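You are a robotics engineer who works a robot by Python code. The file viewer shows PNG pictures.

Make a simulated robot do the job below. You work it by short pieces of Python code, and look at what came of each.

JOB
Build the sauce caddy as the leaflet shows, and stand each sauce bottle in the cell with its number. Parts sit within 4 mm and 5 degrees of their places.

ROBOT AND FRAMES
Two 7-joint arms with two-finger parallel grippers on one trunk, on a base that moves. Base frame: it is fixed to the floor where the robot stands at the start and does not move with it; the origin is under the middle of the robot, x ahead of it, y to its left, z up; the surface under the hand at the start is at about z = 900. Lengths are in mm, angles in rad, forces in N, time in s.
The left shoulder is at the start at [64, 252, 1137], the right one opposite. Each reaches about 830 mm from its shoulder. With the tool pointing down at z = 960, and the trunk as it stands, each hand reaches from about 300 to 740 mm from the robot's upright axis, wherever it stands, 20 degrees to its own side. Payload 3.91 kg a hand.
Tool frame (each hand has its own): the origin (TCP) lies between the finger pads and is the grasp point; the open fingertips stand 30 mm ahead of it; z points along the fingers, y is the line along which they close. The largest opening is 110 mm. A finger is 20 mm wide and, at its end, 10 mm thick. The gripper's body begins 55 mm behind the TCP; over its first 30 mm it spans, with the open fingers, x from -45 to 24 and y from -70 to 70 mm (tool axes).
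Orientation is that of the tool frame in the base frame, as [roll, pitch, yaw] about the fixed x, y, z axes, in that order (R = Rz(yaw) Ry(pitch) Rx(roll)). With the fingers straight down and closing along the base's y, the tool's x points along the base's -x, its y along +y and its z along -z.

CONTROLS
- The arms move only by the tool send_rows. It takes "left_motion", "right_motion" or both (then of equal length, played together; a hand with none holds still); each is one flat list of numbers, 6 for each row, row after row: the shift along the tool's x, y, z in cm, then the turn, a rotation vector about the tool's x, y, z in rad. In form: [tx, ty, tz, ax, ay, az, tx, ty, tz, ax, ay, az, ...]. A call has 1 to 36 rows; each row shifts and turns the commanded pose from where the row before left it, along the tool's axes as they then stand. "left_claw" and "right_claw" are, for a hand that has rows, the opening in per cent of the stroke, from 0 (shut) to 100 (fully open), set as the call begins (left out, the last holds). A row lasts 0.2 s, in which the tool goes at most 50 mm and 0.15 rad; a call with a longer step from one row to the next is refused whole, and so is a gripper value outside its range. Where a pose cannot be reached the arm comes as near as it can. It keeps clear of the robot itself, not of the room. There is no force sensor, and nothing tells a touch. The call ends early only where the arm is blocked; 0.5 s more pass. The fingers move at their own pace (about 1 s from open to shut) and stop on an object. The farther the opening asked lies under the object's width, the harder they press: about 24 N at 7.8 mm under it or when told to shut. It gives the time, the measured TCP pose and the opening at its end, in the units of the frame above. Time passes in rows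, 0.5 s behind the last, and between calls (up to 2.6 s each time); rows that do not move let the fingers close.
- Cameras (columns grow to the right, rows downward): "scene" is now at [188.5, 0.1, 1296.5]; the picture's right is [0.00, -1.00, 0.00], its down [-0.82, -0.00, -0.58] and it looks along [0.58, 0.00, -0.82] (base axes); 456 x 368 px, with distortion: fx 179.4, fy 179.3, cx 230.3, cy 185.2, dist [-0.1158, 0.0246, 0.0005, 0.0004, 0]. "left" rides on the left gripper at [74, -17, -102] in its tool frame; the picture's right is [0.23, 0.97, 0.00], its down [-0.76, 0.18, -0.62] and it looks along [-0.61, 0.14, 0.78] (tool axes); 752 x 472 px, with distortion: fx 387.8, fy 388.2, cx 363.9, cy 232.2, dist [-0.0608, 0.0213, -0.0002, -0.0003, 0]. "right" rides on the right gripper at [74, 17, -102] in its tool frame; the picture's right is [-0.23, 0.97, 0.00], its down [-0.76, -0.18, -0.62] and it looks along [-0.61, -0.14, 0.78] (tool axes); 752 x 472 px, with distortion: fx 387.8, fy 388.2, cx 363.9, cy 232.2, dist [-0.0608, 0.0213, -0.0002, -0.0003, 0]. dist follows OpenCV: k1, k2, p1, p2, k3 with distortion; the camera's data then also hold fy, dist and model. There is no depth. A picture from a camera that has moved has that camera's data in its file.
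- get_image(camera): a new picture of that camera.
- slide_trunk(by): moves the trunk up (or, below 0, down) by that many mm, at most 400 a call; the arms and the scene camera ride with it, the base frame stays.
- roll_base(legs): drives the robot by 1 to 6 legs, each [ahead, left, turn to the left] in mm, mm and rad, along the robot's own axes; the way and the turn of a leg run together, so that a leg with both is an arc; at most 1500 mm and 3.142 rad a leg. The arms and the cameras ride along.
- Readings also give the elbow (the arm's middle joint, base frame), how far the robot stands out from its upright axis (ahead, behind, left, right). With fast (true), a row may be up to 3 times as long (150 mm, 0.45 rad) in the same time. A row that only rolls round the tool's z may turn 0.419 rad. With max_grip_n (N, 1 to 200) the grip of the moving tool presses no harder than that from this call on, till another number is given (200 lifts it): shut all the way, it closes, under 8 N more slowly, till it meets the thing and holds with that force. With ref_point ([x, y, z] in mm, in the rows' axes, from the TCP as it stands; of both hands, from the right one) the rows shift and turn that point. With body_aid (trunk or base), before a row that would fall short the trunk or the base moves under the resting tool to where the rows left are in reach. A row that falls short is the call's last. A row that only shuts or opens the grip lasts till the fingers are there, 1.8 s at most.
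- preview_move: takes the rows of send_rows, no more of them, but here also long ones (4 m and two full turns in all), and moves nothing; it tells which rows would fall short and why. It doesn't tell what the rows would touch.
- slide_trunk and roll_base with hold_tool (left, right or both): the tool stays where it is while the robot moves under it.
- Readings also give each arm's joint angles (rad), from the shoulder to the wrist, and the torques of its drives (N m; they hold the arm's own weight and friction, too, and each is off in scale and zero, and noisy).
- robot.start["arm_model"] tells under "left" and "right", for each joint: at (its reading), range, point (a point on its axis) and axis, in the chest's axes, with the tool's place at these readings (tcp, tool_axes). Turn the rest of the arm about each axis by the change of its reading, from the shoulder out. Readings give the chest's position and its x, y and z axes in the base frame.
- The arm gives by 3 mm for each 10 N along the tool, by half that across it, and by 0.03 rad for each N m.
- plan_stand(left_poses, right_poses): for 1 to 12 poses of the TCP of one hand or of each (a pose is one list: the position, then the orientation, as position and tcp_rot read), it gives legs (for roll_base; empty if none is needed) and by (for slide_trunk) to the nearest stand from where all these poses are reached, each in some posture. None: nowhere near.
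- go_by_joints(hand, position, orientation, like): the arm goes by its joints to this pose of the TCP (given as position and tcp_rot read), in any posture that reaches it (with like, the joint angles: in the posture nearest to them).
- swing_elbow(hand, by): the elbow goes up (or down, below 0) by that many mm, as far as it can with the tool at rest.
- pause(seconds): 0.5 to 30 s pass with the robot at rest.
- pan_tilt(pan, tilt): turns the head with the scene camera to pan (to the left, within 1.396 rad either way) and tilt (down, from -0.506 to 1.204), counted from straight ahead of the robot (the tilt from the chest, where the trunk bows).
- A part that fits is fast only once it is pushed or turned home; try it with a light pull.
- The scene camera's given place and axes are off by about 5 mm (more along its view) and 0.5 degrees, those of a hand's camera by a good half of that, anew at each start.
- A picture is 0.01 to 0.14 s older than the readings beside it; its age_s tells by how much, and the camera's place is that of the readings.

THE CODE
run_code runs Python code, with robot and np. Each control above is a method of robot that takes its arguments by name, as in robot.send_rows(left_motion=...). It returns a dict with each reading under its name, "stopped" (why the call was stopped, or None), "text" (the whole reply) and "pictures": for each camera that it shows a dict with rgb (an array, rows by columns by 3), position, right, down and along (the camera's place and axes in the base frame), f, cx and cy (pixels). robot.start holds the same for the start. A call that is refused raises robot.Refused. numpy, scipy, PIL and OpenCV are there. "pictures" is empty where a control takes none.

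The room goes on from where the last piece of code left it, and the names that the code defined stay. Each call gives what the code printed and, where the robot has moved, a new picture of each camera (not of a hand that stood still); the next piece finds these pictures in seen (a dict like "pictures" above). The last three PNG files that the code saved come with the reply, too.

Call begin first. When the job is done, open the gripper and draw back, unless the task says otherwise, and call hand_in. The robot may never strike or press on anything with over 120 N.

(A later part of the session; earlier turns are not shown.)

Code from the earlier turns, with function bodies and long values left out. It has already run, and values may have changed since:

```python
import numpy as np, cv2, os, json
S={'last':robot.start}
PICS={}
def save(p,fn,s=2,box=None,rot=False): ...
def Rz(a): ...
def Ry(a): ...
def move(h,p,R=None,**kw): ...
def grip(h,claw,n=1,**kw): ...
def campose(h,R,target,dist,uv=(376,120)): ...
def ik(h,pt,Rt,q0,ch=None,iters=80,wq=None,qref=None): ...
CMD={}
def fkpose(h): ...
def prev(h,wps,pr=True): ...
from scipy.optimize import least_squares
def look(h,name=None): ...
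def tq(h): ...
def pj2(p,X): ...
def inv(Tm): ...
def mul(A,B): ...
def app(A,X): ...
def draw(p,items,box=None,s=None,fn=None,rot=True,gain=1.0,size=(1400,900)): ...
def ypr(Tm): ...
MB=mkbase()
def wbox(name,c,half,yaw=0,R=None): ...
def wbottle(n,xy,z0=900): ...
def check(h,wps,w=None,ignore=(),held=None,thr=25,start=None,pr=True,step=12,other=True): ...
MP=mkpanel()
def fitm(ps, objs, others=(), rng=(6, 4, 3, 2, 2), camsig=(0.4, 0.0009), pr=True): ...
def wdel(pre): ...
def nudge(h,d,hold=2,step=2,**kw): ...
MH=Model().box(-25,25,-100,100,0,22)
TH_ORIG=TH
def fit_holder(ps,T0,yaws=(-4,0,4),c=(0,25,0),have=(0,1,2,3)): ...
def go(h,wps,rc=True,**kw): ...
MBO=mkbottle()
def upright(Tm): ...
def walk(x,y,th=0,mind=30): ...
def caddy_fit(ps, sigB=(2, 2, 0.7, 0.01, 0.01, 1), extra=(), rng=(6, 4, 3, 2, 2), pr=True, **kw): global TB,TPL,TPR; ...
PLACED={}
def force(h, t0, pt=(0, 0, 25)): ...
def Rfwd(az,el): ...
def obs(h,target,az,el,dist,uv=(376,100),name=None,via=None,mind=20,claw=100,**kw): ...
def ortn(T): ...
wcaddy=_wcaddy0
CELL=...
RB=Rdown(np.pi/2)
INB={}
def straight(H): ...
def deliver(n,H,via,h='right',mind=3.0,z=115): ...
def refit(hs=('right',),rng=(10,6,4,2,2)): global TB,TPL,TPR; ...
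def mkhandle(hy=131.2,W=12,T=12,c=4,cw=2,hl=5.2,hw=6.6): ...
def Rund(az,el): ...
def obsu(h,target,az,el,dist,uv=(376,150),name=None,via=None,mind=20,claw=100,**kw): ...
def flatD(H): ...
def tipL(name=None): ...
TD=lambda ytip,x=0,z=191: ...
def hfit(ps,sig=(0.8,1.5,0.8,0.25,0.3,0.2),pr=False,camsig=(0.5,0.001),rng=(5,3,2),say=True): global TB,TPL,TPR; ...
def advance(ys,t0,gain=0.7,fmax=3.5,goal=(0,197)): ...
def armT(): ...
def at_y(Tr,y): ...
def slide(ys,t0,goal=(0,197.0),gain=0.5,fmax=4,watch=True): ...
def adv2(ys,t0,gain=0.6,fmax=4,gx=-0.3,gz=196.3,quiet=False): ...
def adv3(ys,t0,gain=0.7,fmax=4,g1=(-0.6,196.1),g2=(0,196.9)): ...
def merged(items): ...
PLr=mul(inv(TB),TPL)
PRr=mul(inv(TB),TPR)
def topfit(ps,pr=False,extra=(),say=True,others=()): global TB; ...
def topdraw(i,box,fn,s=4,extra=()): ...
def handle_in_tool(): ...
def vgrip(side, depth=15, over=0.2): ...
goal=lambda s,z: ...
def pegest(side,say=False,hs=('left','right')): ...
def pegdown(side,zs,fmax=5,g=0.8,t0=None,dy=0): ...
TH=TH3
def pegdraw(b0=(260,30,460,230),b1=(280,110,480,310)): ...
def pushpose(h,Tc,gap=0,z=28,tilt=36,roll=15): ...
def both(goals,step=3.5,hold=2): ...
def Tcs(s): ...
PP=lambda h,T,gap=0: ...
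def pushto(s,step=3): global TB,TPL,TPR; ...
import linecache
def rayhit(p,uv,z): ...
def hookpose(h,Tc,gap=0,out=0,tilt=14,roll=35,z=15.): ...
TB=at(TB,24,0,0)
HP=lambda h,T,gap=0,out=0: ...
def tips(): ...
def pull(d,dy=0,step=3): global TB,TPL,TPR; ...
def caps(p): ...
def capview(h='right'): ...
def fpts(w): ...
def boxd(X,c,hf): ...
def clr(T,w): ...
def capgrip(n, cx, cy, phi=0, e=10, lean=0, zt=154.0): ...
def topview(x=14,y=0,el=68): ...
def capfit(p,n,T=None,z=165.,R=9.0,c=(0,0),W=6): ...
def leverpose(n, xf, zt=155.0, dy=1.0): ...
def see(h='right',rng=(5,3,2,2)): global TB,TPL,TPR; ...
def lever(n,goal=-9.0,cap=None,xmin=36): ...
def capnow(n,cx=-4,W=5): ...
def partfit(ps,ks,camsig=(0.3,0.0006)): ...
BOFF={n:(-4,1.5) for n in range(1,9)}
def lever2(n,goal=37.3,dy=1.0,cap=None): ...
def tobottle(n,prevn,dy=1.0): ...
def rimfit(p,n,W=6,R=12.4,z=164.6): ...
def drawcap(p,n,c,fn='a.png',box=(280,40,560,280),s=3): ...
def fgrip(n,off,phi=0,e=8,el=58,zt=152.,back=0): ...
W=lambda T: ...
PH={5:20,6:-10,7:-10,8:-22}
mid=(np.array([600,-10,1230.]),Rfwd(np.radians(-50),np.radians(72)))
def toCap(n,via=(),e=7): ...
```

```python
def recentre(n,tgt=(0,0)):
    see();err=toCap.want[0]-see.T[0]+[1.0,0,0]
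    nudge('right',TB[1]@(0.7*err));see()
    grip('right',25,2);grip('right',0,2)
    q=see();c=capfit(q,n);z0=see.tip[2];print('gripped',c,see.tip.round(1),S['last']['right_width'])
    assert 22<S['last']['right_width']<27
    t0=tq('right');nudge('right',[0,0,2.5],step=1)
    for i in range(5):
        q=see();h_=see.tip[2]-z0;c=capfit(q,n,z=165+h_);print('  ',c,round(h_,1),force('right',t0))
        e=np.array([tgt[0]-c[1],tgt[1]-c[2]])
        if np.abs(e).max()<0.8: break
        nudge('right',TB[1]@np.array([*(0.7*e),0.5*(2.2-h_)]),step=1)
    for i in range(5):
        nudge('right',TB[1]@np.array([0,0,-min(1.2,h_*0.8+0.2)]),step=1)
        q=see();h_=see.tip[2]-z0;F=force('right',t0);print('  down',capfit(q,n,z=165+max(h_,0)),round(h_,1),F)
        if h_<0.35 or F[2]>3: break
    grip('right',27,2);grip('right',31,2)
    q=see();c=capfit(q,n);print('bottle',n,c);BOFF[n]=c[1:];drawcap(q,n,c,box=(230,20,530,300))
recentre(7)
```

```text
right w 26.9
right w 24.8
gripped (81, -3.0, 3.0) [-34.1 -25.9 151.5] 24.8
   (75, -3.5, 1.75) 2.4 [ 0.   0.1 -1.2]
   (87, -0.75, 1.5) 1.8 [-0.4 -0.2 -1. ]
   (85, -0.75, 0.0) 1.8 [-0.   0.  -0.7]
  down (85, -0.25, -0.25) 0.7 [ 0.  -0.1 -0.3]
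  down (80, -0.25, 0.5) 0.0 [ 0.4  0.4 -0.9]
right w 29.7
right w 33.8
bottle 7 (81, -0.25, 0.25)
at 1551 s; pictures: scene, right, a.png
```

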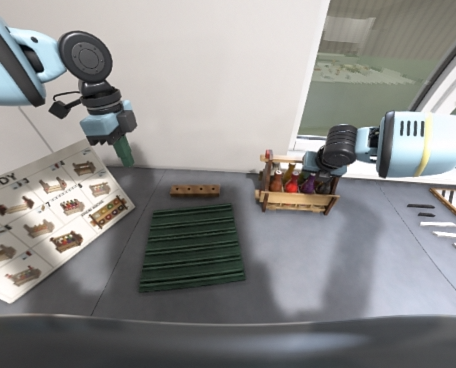

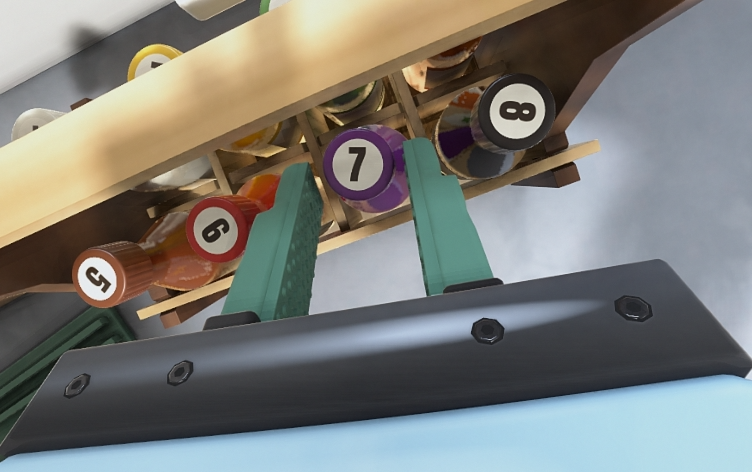

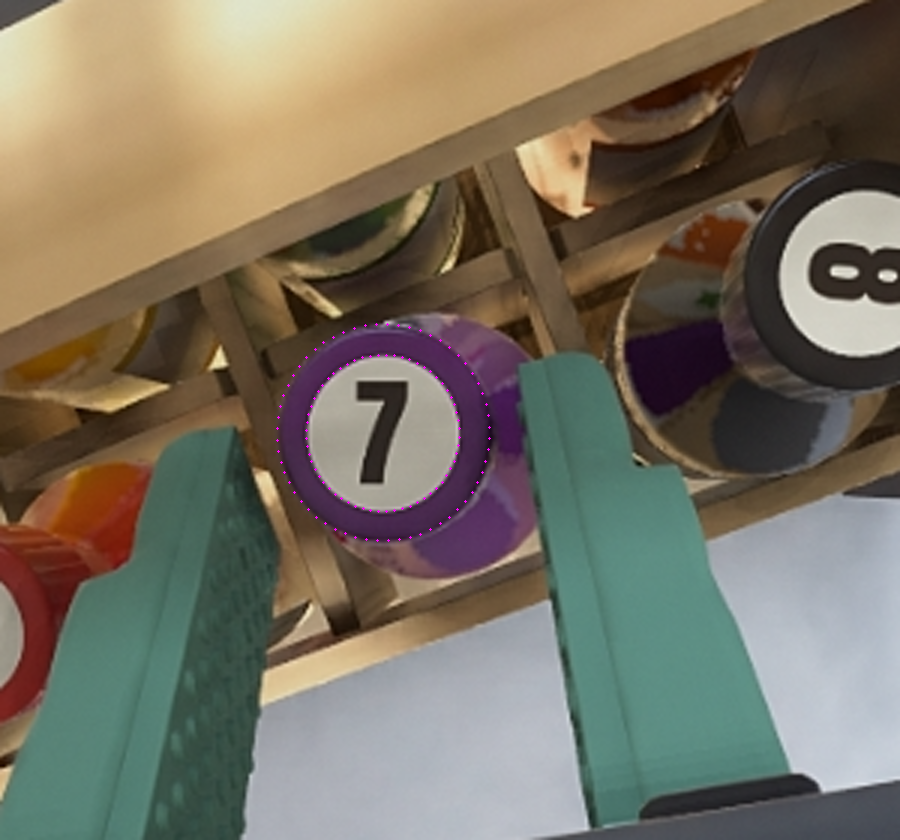

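```python
def backout(d=45):
    P,R=CMD['right'];move('right',P-R[:,2]*d,R,step=8,quiet=True)
backout()
q=toCap(6);recentre(6)
```

```text
right at [ 589.7  106.9 1116.3] err [-1.6 -1.5  0.7] aerr(deg) [0.1 0.2 0. ] w 33.8 elb [335.3, -116.2, 1367.6]
cap (128, -3.5, 1.5)
  near right ('finger', 'bot5') (16.3, [608.0, 103.0, 1089.0])
  near right ('finger', 'bot7') (20.7, [608.0, 103.0, 1089.0])
err [0.9 0.7 0.7]
err [1.6 0.2 0.7] cap (121, -3.5, 1.5)
right w 27.7
right w 24.6
gripped (117, -3.5, 1.25) [-34.9  30.8 151.6] 24.6
   (106, -2.25, 1.25) 2.2 [-0.3  0.1 -1.6]
   (111, -1.25, 0.25) 1.8 [-0.3  0.6 -2.1]
   (109, -0.75, 0.0) 2.8 [-0.5  0.5 -1.3]
  down (111, -0.5, -0.25) 1.7 [-0.6  0.3 -1.1]
  down (108, -1.25, -0.25) 0.1 [ 0.2  0.5 -1.8]
right w 29.8
right w 34.0
bottle 6 (110, -1.25, 0.0)
at 1565 s; pictures: scene, right, a.png
```

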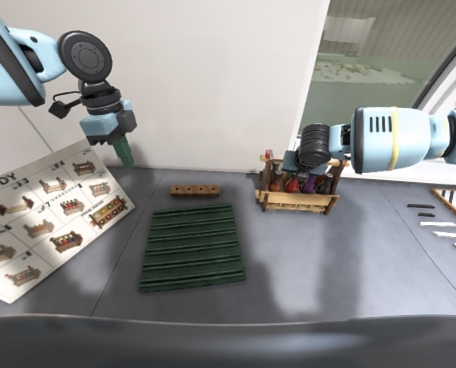

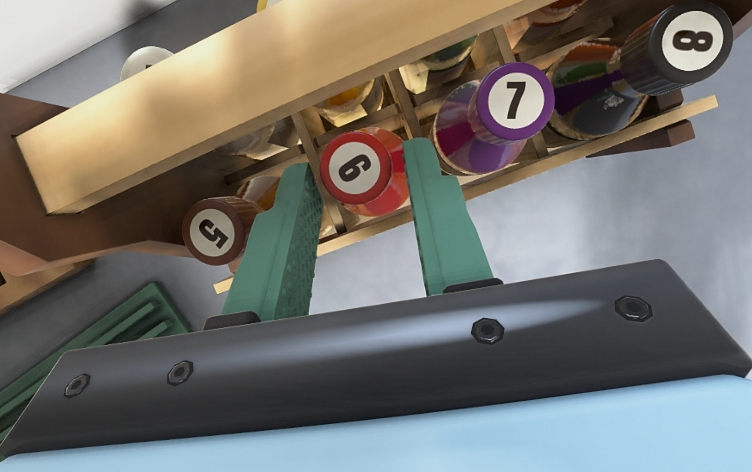

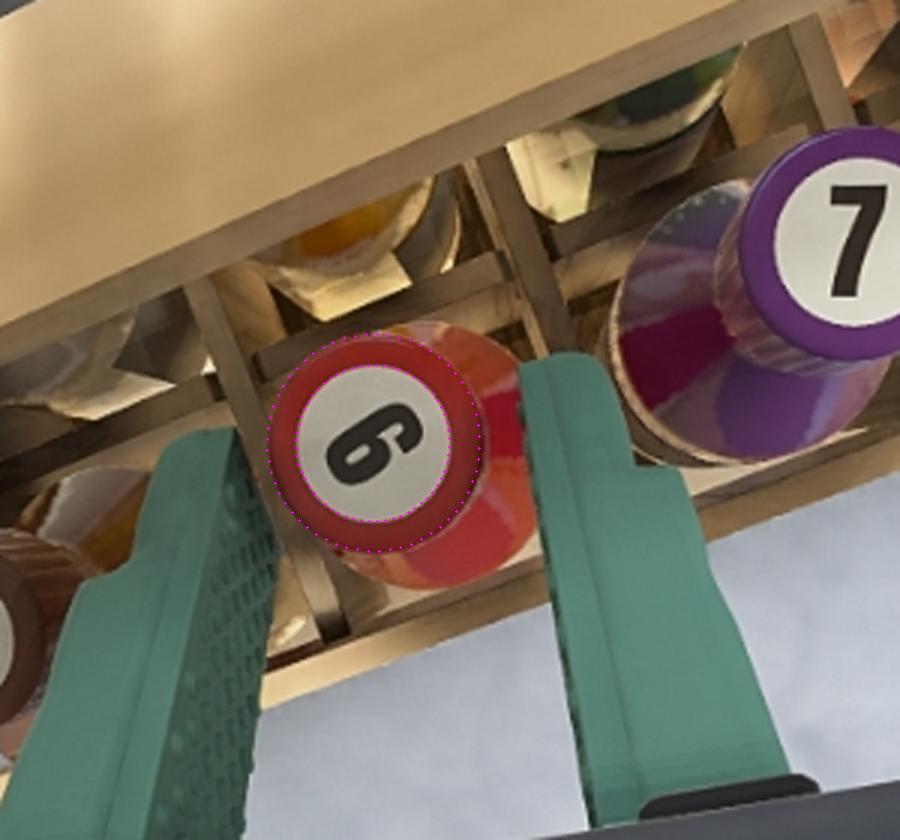

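```python
backout()
q=toCap(5,e=6)
print(np.round(clr(see.T,34),1))
```

```text
right at [ 593.6  143.7 1115.6] err [-1.6  1.1  0.4] aerr(deg) [ 0.2 -0.2  0.3] w 34.0 elb [331.6, -132.8, 1356.8]
cap (105, -3.5, 0.75)
  near right ('finger', 'PL_3') (12.4, [612.0, 148.0, 1089.0])
  near right ('finger', 'bot6') (15.8, [612.0, 148.0, 1089.0])
  near right ('finger', 'PL_4') (17.8, [612.0, 148.0, 1089.0])
  near right ('finger', 'in_handle') (22.8, [612.0, 148.0, 1089.0])
  near right ('finger', 'PL_2') (23.7, [612.0, 148.0, 1089.0])
err [-0.1 -0.4  0.4]
err [-0.2 -0.3 -0.4] cap (84, -3.75, 0.75)
[19.6  8.2 46.9]
at 1571 s; pictures: scene, right, a.png
```

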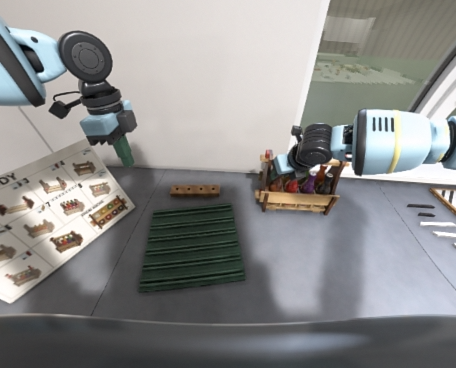

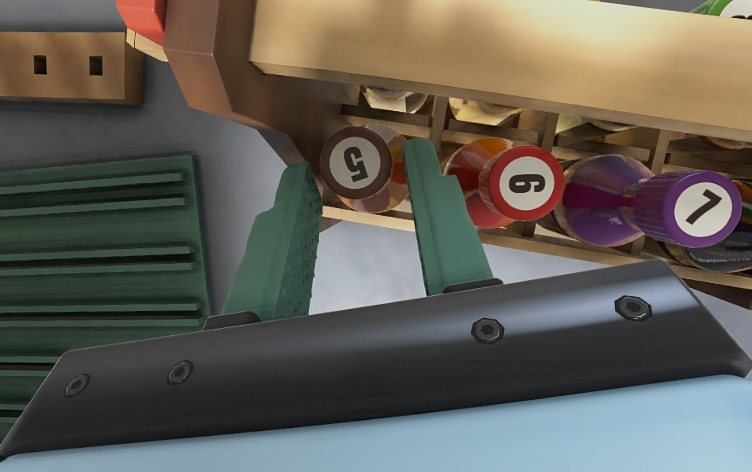

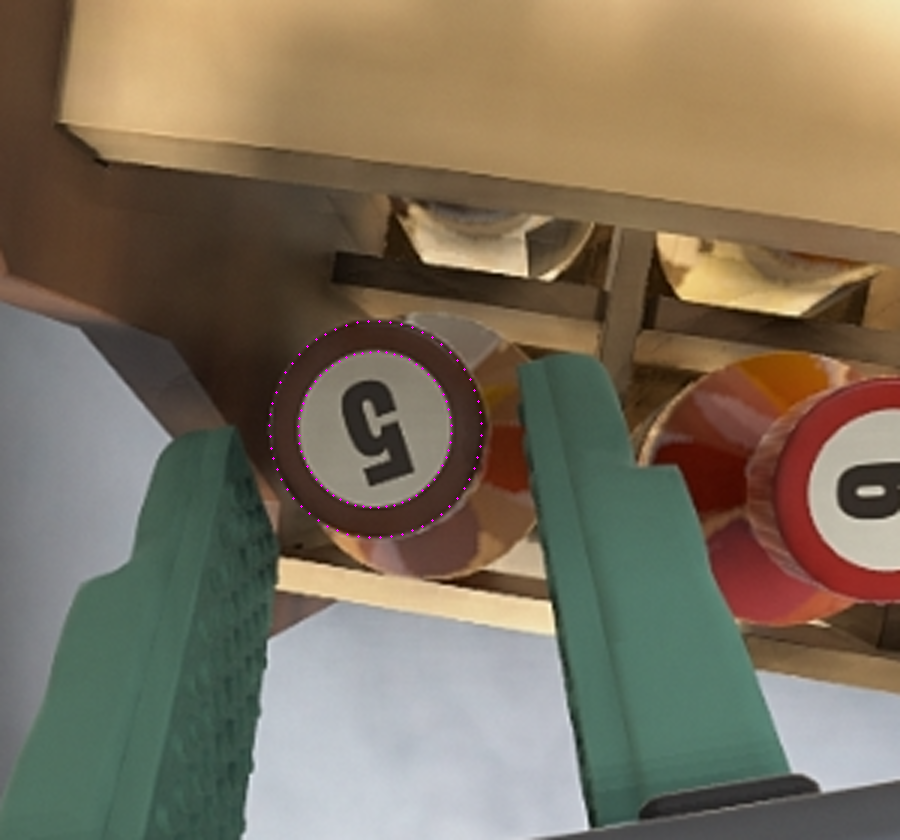

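```python
recentre(5,(-0.4,0))
import shutil;shutil.copy('a.png','b.png')
backout(50)
q=toCap(8,e=6,via=[W(fgrip(7,(0,0),-10,back=65))])
print(np.round(clr(see.T,34),1))
```

```text
right w 27.9
right w 24.9
gripped (77, -3.5, 0.5) [-36.   86.7 152.2] 24.9
   (74, -3.75, 0.5) 1.7 [-0.2  0.3 -1.5]
   (77, -1.25, 0.5) 1.7 [-0.2  0.3 -1.3]
   (77, 0.0, -0.5) 2.3 [ 1.2  0.3 -3.1]
  down (73, 0.25, 0.25) 0.9 [-0.7 -0.1 -1.1]
  down (75, 0.5, -0.25) 0.1 [ 0.5  0.2 -2.3]
right w 30.0
right w 33.8
bottle 5 (76, 0.25, 0.75)
right at [ 584.7    1.3 1113.5] err [-1.   1.1 -1.7] aerr(deg) [-0.1  0.   0.1] w 33.8 elb [290.8, -172.8, 1355.0]
cap (153, -3.5, 1.75)
  near right ('finger', 'bot7') (12.4, [600.0, -6.0, 1089.0])
  near right ('finger', 'PR_3') (14.7, [600.0, -6.0, 1089.0])
  near right ('finger', 'PR_4') (19.9, [600.0, -6.0, 1089.0])
  near right ('finger', 'in_handle') (22.1, [600.0, -6.0, 1089.0])
  near right ('finger', 'PR_2') (24.5, [600.0, -6.0, 1089.0])
err [0.2 0.2 1.7]
err [-0.3  0.1 -0.4] cap (133, -3.5, 1.5)
[18.4 10.  48.7]
at 1587 s; pictures: scene, right, b.png, a.png
```

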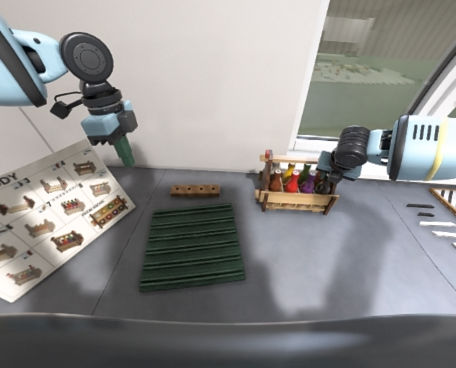

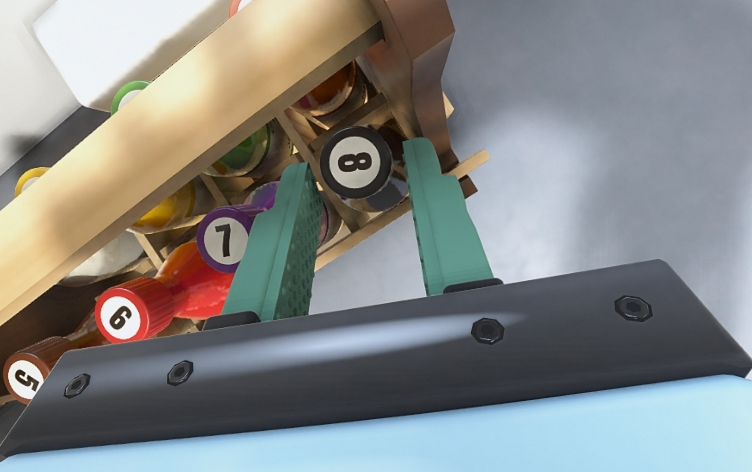

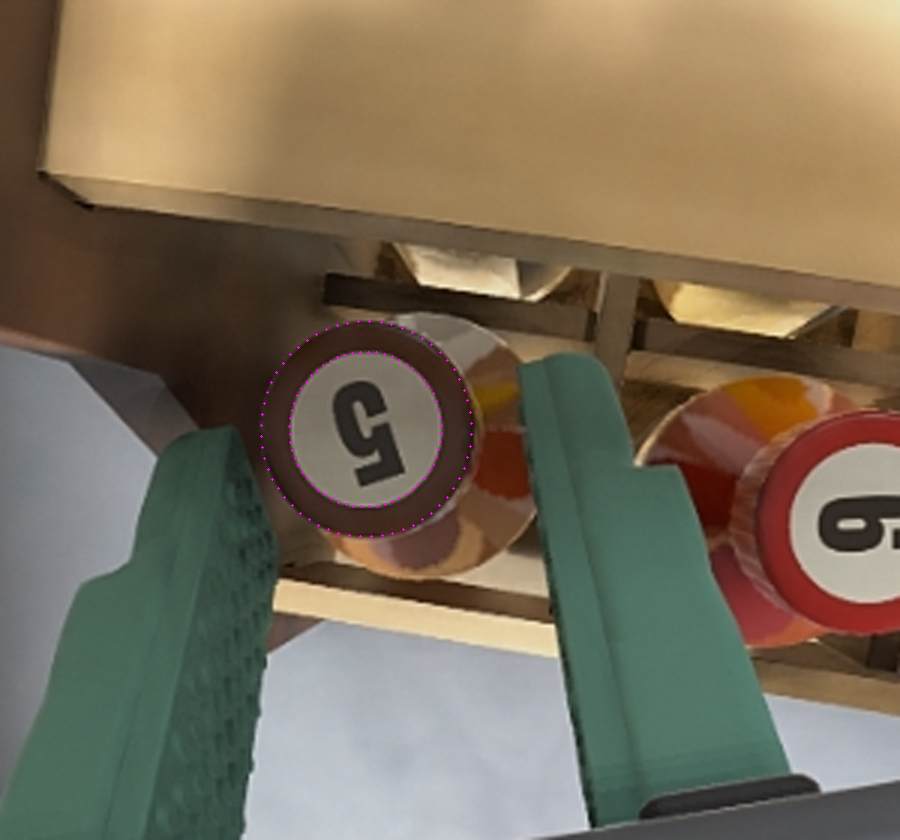

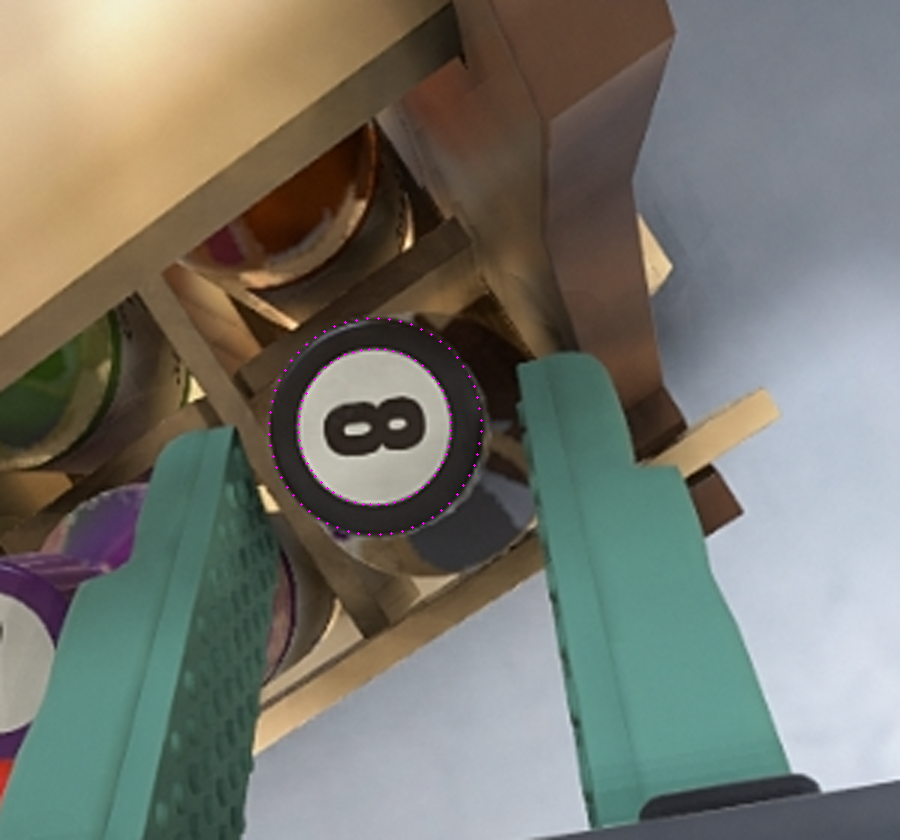

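```python
recentre(8,(-0.3,0))
backout(60)
VF=[]
cen=app(TB,np.array([[0,0,130.]]))[0]
go('right',[((560,20,1190),Rfwd(np.radians(-10),np.radians(50)))],mind=15,claw=100)
VF.append(obs('right',cen,-4,25,300,uv=(376,130),mind=15))
VF.append(obs('right',cen,-4,48,300,uv=(376,130),mind=15,via=[((520,50,1200),CMD['right'][1])]))
VF.append(obs('right',app(TB,np.array([[14,0,150.]]))[0],-4,68,300,uv=(376,140),mind=15,via=[((600,50,1240),CMD['right'][1])]))
for i,fn in enumerate(('a.png','b.png','c.png')): save(VF[i],fn,1.7,(100,0,660,290))
```

```text
right w 27.9
right w 24.9
gripped (130, -3.5, 1.75) [-36.1 -84.4 152.7] 24.9
   (131, -3.25, 2.25) 1.5 [-1.1 -0.1 -0.7]
   (124, -0.75, 0.0) 1.4 [-0.2 -0.3 -1.3]
  down (109, -0.75, 0.0) 0.8 [-0.2 -0.1 -2. ]
  down (127, -1.5, 0.75) -0.0 [-0.1 -0.3 -0.8]
right w 29.7
right w 33.6
bottle 8 (121, -1.75, 0.75)
right at [ 559.8   20.  1189. ] err [-0.2  0.  -1. ] aerr(deg) [ 0.1 -0.  -0.3] w 109.7 elb [246.9, -200.6, 1368.3]
right at [ 524.4   76.  1147.3] err [-1.9  1.1  0.2] aerr(deg) [-0.2 -0.1  0.2] w 109.7 elb [278.1, -196.1, 1330.8]
right at [ 582.    71.1 1191.7] err [-0.9  0.1  0.2] aerr(deg) [-0.2  0.  -0.3] w 109.7 elb [280.6, -169.7, 1380.8]
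right at [ 662.8   63.3 1229.2] err [-1.  -0.5  0.2] aerr(deg) [-0.1  0.1  0. ] w 109.7 elb [335.8, -100.3, 1392.9]
at 1604 s; pictures: scene, right, a.png, b.png, c.png
```

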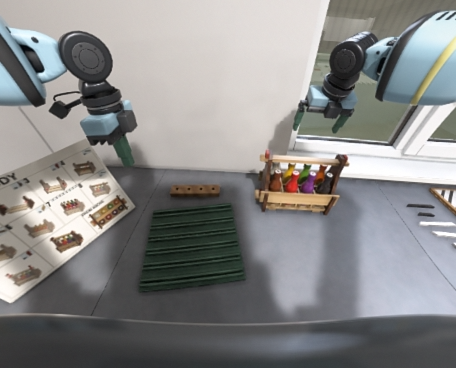

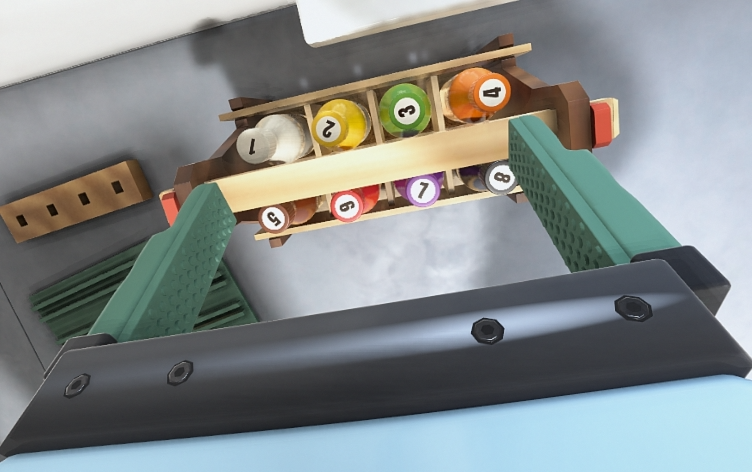

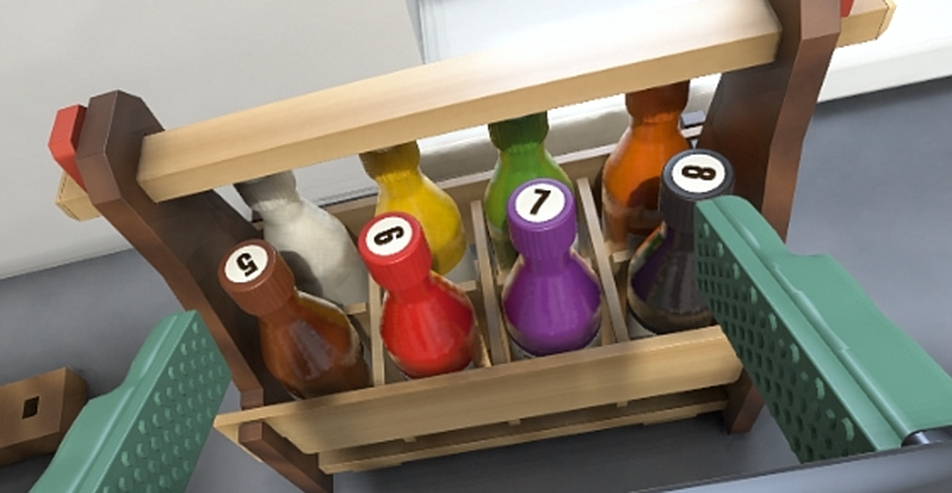

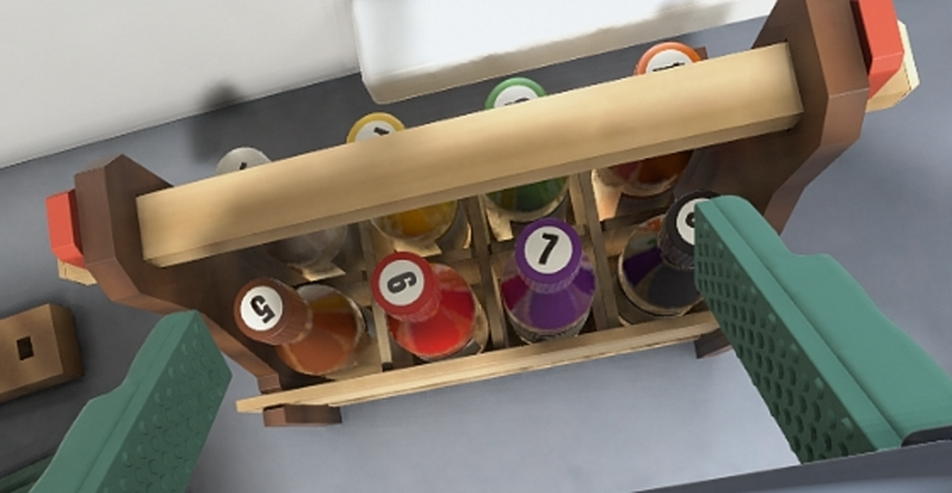

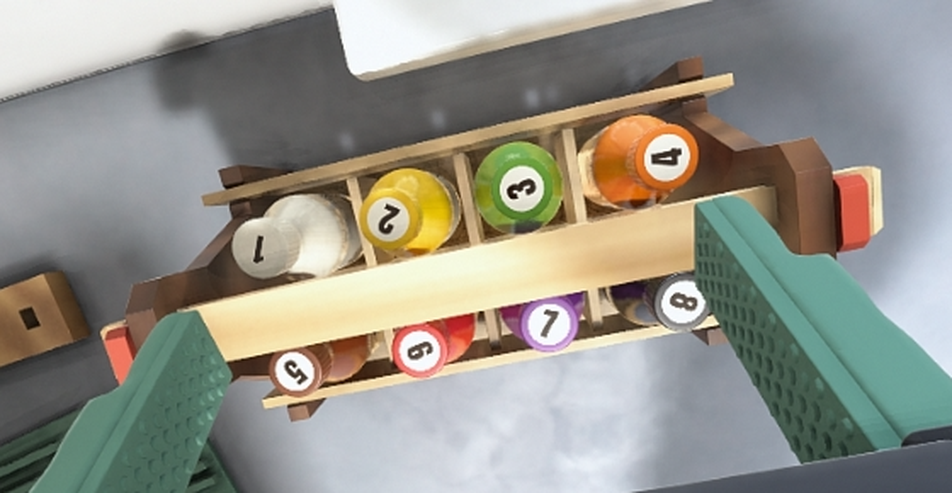

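```python
R=Rz(np.radians(-4))@Ry(np.radians(-15))@RB
t=campose('right',R,app(TB,np.array([[0,-110,130.]]))[0],280,(376,150))
go('right',[((620,-40,1245),Rfwd(np.radians(-55),np.radians(72))),((t[0],t[1]-20,1230),R),(t,R)],mind=15,hold=2)
VF.append(look('right'))
oth=[(MBO,mul(TB,(T[0]+[*BOFF[n],0],T[1]))) for n,T in INB.items()]
caddy_fit(VF,sigB=(3,3,1,0.01,0.01,1),others=oth,rng=(8,5,3,2),pr=False,camsig=(0.8,0.0015));TB=ortn(TB);ps2=fitm.ps
keys=list(PLACED)
objs=[dict(M=MB,T=TB,sig=(1.5,1.5,0.5,0.01,0.01,0.3)),dict(M=MP,T=mul(TB,PLr),sig=(1.5,1.5,1,1.0,0.5,0.5),c=(0,0,20)),dict(M=MP,T=mul(TB,PRr),sig=(1.5,1.5,1,1.0,0.5,0.5),c=(0,0,20))]
objs+=[dict(M=PLACED[k][0],T=mul(TB,PLACED[k][1]),sig=(1.5,1.5,1.5,0.8,0.8,0.8),c=(0,0,15)) for k in keys]
r=fitm(ps2,objs,others=oth,rng=(4,3,2),camsig=(0.3,0.0006),pr=False)
cnt={}
for (i,k,m),rr in zip(fitm.ms,fitm.rs): cnt.setdefault(k,[]).append(rr)
for j,k in enumerate(['base','PL','PR']+keys):
    rr=np.concatenate(cnt.get(j,[np.zeros(0)]))
    print(k,ypr(mul(inv(r[0]),r[j])),'n',len(rr))
print('TB',ypr(r[0]));RF2=r;PF2=fitm.ps
for n in range(1,9): print(n,[c for c in (capfit(p,n,r[0]) for p in PF2) if c[0]>45])
print(1,rimfit(PF2[2],1))
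```

```text
right at [ 612.4  -93.6 1175.8] err [0.6 0.  1.2] aerr(deg) [-0.1 -0.   0. ] w 109.7 elb [271.0, -191.9, 1356.4]
base p [0. 0. 0.] rpy(deg) [0. 0. 0.] n 152
PL p [  1.02 120.1   -1.12] rpy(deg) [-0.01 -0.05  0.09] n 297
PR p [   0.76 -119.56   -0.91] rpy(deg) [ 0.05 -0.05 -0.16] n 369
pegBR p [  -0.16 -131.73   23.69] rpy(deg) [-0.   -0.01 -0.05] n 17
pegBL p [  0.72 131.46  23.96] rpy(deg) [-0.   -0.   -0.06] n 0
railF p [59.55  0.06 43.7 ] rpy(deg) [-0.05  0.13 -0.07] n 254
railN p [-57.58   0.15  43.46] rpy(deg) [ 0.01 -0.14 -0.05] n 535
long p [-1.01  0.44 17.98] rpy(deg) [-0.05 -0.11 -0.03] n 89
cross0 p [-0.61  0.02 23.03] rpy(deg) [ -0.01  -0.03 -89.98] n 110
crossR p [ -0.19 -57.85  23.04] rpy(deg) [  0.04   0.13 -90.03] n 124
crossL p [ 0.69 58.69 23.39] rpy(deg) [ -0.07  -0.06 -90.  ] n 85
handle p [  0.91  -0.11 189.03] rpy(deg) [-0.06 -0.12 -0.05] n 624
pegTR p [   0.2  -130.53  200.87] rpy(deg) [ 0.06 -0.07 -0.18] n 72
pegTL p [  0.31 130.83 200.77] rpy(deg) [ 0.02 -0.08 -0.  ] n 51
TB p [663.13  64.71 899.7 ] rpy(deg) [-0.02  0.1  -4.12]
1 []
2 [(96, -0.25, 0.5)]
3 [(124, 0.25, 1.5)]
4 [(48, 0.0, 0.75), (137, 0.25, 0.75)]
5 [(129, 0.0, 0.5), (121, 0.75, 0.75), (117, 1.5, 0.5)]
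6 [(127, -1.5, 0.0), (98, -0.75, 0.25), (94, 0.0, 0.0)]
7 [(83, -0.75, 0.5), (86, 0.0, 0.5), (47, 0.75, 0.25), (87, 0.0, -1.0)]
8 [(132, -2.25, 1.25), (65, -1.25, 1.25), (95, -0.75, 1.25), (153, -1.25, -0.25)]
1 (21, -1.5, 1.0)
at 1609 s; pictures: scene, right
```

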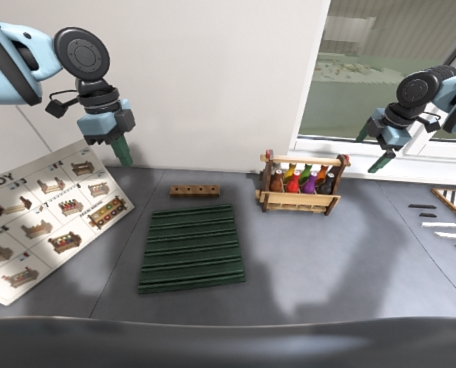

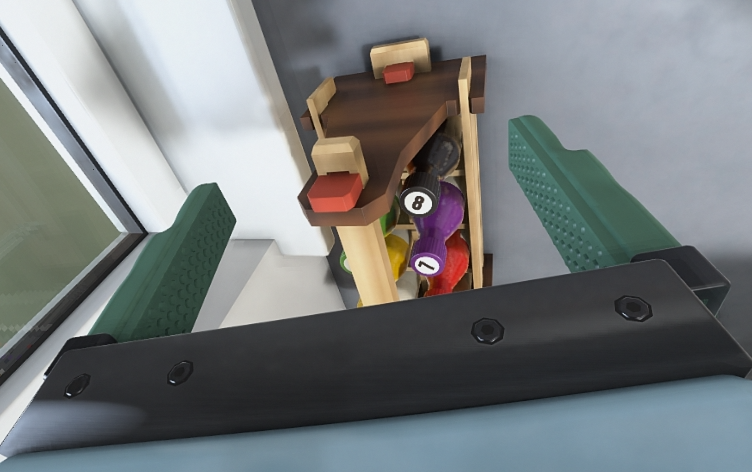

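```python
TB=ortn(RF2[0]);TPL=ortn(RF2[1]);TPR=ortn(RF2[2]);wcaddy()
for n,T in INB.items(): wbottle(n,mul(TB,T)[0][:2],z0=TB[0][2]+24)
go('right',[((560,-110,1230),RB),((470,-90,1240),RB)],mind=15)
print(ypr(TH),ypr(TH_ORIG))
def holdpush(T,gap=0,back=0,el=55):
    R=Rfwd(0,np.radians(el));k=np.array([10.,0,30.])   # upper tip edge
    return ortn(mul(upright(T),(np.array([-25-gap,0,17.])-R@k-R[:,2]*back,R)))
a=holdpush(TH,12,70)
wp=[((580,520,1170),Rfwd(np.radians(50),np.radians(72))),a]
go('left',wp,mind=15,claw=100,hold=2)
p=look('left');TH2,_=fit_holder([p],TH,yaws=(0,),have=()) if False else (fitm([p],[dict(M=MH,T=TH,sig=(3,3,0.5,0.01,0.01,3))],rng=(10,6,3,2))[0],None)
print(ypr(TH2));draw(p,[(MH,TH2)],(0,0,752,472),1.2,'a.png',rot=False)
check('left',[holdpush(TH2,10),holdpush(TH_ORIG,0)],ignore=('holder',));prev('left',[holdpush(TH2,10),holdpush(TH_ORIG,0)])
```

```text
right at [ 471.2  -88.  1239.8] err [ 1.2  2.  -0.2] aerr(deg) [-0.1 -0.1 -0.2] w 109.7 elb [206.6, -228.7, 1360.3]
p [702.07 461.02 900.79] rpy(deg) [-0.    0.    1.13] p [788.61 460.67 899.52] rpy(deg) [ 0.  -0.   7.6]
left at [597.6 458.8 993.7] err [-1.9 -0.2 -0.3] aerr(deg) [ 0.  -0.1 -0.1] w 110.0 elb [380.3, 700.4, 1304.3]
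 obj 0 [(0, 189, 0.19)] d [ 0.25 -1.92 -0.54  0.   -0.   -0.14] sd [0.45 0.49 0.36 0.01 0.01 0.14]
 cams [[-0.0, 0.0, 0.3]]
p [702.36 459.11 900.24] rpy(deg) [-0.   -0.    1.05]
  near left ('finger', 'table') (5.1, [739.0, 454.0, 935.0])
  near left ('finger', 'rack') (9.1, [630.0, 458.0, 953.0])
every row is in reach
at 1615 s; pictures: scene, right, left, a.png
```

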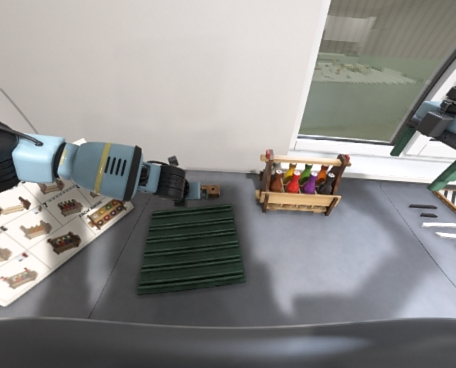

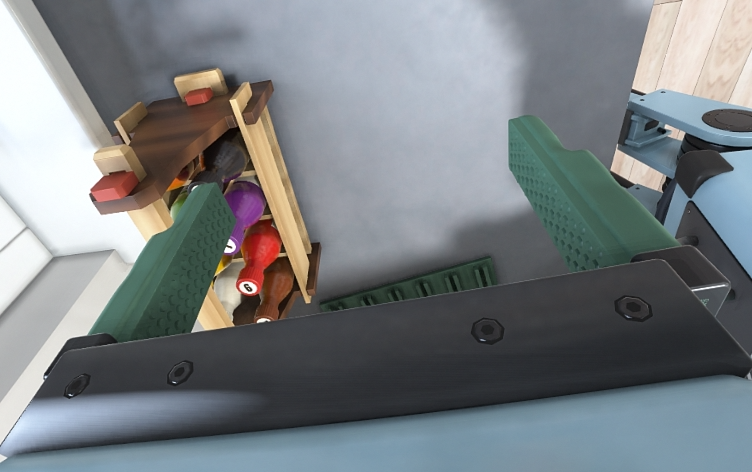

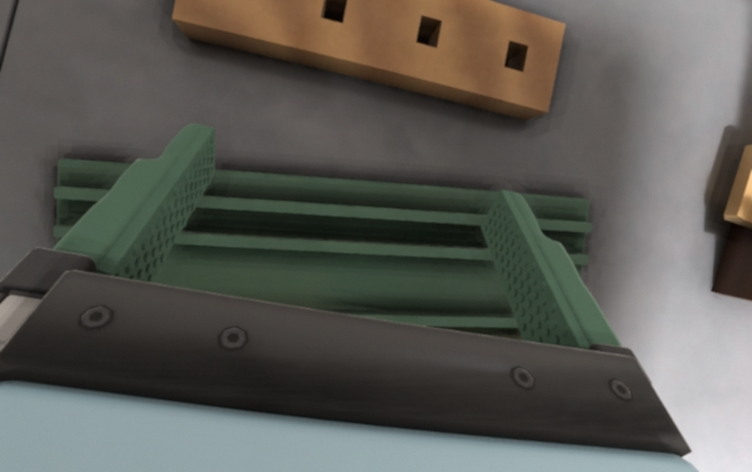

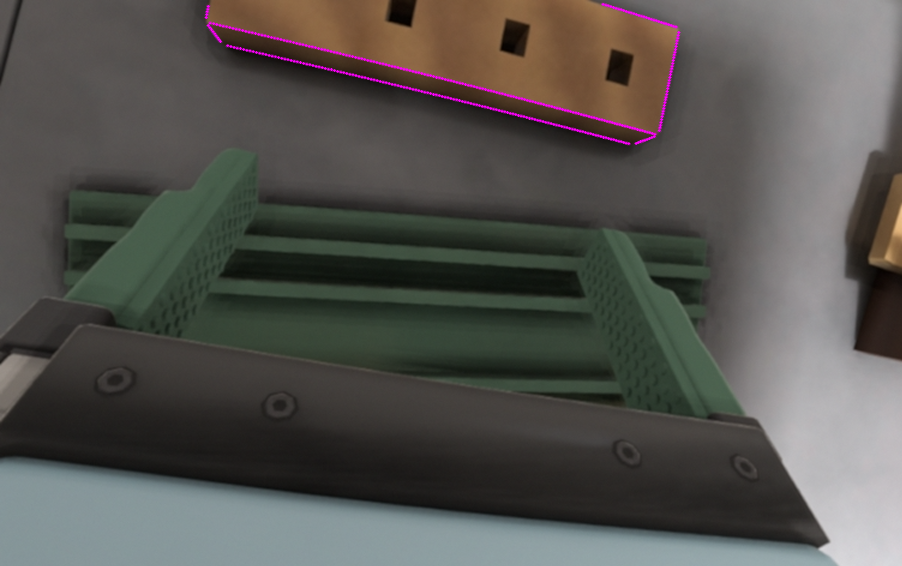

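```python
def rayhit(p,uv,z):
    f=lambda X:pj2(p,np.array([[X[0],X[1],z]]))[0]-np.array(uv)
    s=least_squares(f,[650,450]);return np.array([*s.x,z])
print([rayhit(p,uv,z).round().tolist() for uv,z in (((59,160),905),((588,199),905),((56,187),916),((591,221),916))])
b=holdpush(TH2,6);Pt=app(b,np.array([[-10,60,30.],[-10,-60,30.],[10,60,30]]));print(Pt.round())
```

```text
[[597.0, 607.0, 905.0], [641.0, 309.0, 905.0], [584.0, 599.0, 916.0], [627.0, 312.0, 916.0]]
[[656. 398. 906.]
 [654. 518. 906.]
 [672. 399. 917.]]
at 1615 s; pictures: none, as the robot has not moved
```

```python
TH=TH2
b=holdpush(TH,6)
go('left',[(b[0]+[-8,0,40],b[1])],mind=5,hold=1,ignore=('holder',))
go('left',[b],mind=3,step=8,hold=2,ignore=('holder',))
print(fkpose('left')[0].round(1),b[0].round(1))
e_=holdpush((np.array([*TH_ORIG[0][:2],TH[0][2]]),TH_ORIG[1]),0)
go('left',[e_],mind=3,step=4,hold=2,ignore=('holder',))
wdel('holder')
go('left',[(e_[0]+[-15,0,3],e_[1]),(e_[0]+[-55,0,70],e_[1])],mind=3,step=10,hold=2)
p=look('left');TH,=fitm([p],[dict(M=MH,T=TH_ORIG,sig=(4,6,0.5,0.01,0.01,3))],rng=(16,10,6,3,2))
print(ypr(TH),ypr(TH_ORIG));draw(p,[(MH,TH)],(0,0,752,472),1.2,'a.png',rot=False)
wbox('holder',TH[0]+[0,0,11],(25,100,11),R=TH[1])
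```

```text
left at [639.5 457.3 976.8] err [ 1.5 -0.8  0.7] aerr(deg) [-0.1  0.1 -0. ] w 110.0 elb [391.4, 686.8, 1286.9]
  near left ('finger', 'table') (5.8, [646.0, 458.0, 936.0])
  near left ('finger', 'rack') (12.5, [646.0, 458.0, 936.0])
left at [646.5 458.2 934.3] err [ 0.5  0.1 -1.8] aerr(deg) [-0.1  0.1 -0. ] w 110.0 elb [396.7, 677.5, 1250.5]
[645.3 457.8 935.2] [646.  458.1 936.1]
  near left ('finger', 'table') (5.3, [658.0, 458.0, 936.0])
  near left ('finger', 'rack') (21.3, [658.0, 458.0, 936.0])
left at [739.3 452.6 935.5] err [ 0.7 -1.4 -0.6] aerr(deg) [-0. -0.  0.] w 110.0 elb [410.6, 612.9, 1223.4]
  near left ('finger', 'table') (7.2, [731.0, 454.0, 938.0])
left at [ 683.8  453.9 1006.9] err [ 0.2 -0.1  0.8] aerr(deg) [-0.  -0.1 -0.1] w 110.0 elb [400.5, 659.6, 1285.9]
 obj 0 [(0, 187, 0.22)] d [ 0.75  3.89  0.31 -0.   -0.   -0.13] sd [0.46 0.5  0.37 0.01 0.01 0.15]
 cams [[-0.0, -0.0, -0.2]]
p [788.84 464.62 899.84] rpy(deg) [ 0.   -0.    7.52] p [788.61 460.67 899.52] rpy(deg) [ 0.  -0.   7.6]
at 1625 s; pictures: scene, left, a.png
```

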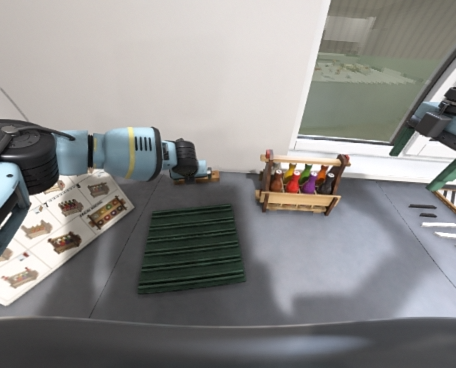

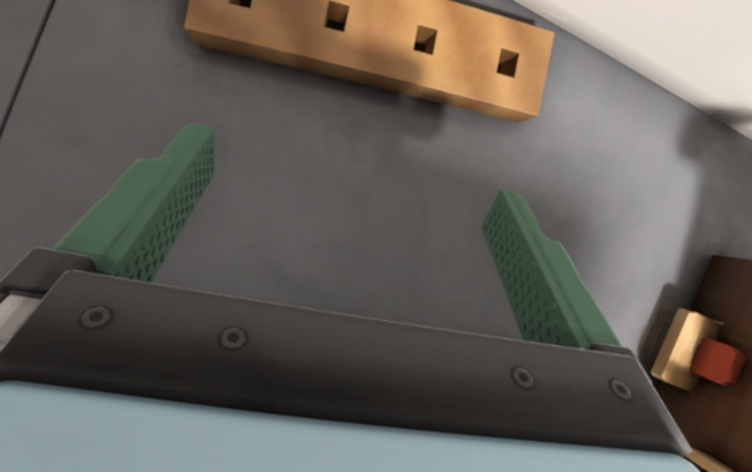

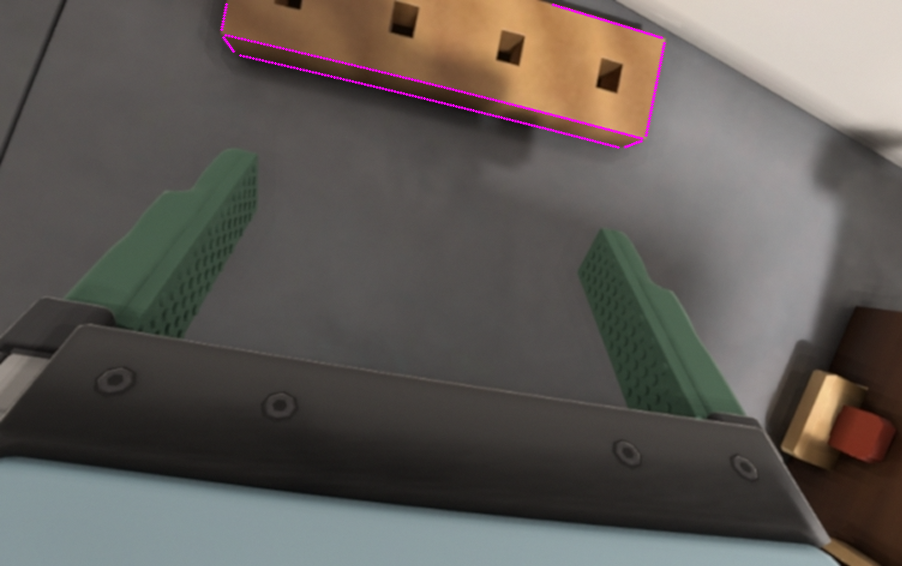

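```python
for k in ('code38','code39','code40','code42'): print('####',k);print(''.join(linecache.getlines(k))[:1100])
go('left',[((600,480,1130),CMD['left'][1]),((500,560,1250),Rfwd(np.radians(70),np.radians(80)))],mind=15)
walk(50,402,mind=25);print(S['last']['robot x, y, heading'])
pk=PICS['leafpark'];save(pk,'a.png',1.2);print(pk['tool'][0],pk['poses']['left'][0] if 'poses' in pk else '')
```

```text
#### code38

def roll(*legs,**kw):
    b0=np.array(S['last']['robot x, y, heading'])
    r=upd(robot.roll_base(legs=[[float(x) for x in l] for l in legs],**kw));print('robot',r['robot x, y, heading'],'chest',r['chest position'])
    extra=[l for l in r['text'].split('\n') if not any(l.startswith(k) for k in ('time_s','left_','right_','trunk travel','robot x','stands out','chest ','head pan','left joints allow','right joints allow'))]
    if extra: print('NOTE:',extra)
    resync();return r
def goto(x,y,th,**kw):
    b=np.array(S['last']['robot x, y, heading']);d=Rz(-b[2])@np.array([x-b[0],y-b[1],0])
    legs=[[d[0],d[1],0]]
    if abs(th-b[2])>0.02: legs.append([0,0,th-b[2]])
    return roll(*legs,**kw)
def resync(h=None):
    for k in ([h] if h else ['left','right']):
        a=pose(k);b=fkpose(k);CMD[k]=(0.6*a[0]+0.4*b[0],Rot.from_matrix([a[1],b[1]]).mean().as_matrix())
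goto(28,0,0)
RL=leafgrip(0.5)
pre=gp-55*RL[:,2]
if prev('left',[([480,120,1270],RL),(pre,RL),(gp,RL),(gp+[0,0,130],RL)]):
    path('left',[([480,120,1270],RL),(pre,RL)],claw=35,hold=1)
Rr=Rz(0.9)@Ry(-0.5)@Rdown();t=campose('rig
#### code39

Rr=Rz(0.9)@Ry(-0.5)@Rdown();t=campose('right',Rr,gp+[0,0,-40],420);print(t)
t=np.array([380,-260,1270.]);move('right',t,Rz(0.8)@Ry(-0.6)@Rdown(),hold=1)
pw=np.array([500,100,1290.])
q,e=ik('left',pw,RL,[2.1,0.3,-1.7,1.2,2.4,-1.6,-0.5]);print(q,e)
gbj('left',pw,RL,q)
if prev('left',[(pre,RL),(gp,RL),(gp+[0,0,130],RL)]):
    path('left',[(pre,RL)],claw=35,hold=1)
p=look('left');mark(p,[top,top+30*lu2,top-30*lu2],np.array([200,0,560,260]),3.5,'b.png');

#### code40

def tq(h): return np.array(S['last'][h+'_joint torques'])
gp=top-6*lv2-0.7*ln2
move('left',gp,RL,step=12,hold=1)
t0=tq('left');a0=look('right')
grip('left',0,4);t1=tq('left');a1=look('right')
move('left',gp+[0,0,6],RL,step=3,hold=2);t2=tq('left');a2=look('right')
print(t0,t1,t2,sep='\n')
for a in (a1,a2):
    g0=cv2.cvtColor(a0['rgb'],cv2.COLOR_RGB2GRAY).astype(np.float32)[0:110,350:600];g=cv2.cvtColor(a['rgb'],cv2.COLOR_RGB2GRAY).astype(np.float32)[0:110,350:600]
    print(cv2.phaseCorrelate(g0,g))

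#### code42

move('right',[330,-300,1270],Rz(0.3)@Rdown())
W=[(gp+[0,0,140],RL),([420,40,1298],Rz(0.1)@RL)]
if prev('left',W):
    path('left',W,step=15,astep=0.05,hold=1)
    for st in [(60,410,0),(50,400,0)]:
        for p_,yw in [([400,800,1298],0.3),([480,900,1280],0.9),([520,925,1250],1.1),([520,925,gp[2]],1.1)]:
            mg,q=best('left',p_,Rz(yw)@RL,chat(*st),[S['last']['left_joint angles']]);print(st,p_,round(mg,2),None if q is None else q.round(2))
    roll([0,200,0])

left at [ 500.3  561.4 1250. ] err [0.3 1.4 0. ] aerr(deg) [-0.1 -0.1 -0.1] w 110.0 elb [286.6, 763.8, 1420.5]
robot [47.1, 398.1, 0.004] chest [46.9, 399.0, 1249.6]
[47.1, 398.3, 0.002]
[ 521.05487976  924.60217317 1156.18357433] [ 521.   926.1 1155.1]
at 1632 s; pictures: scene, right, left, a.png
```

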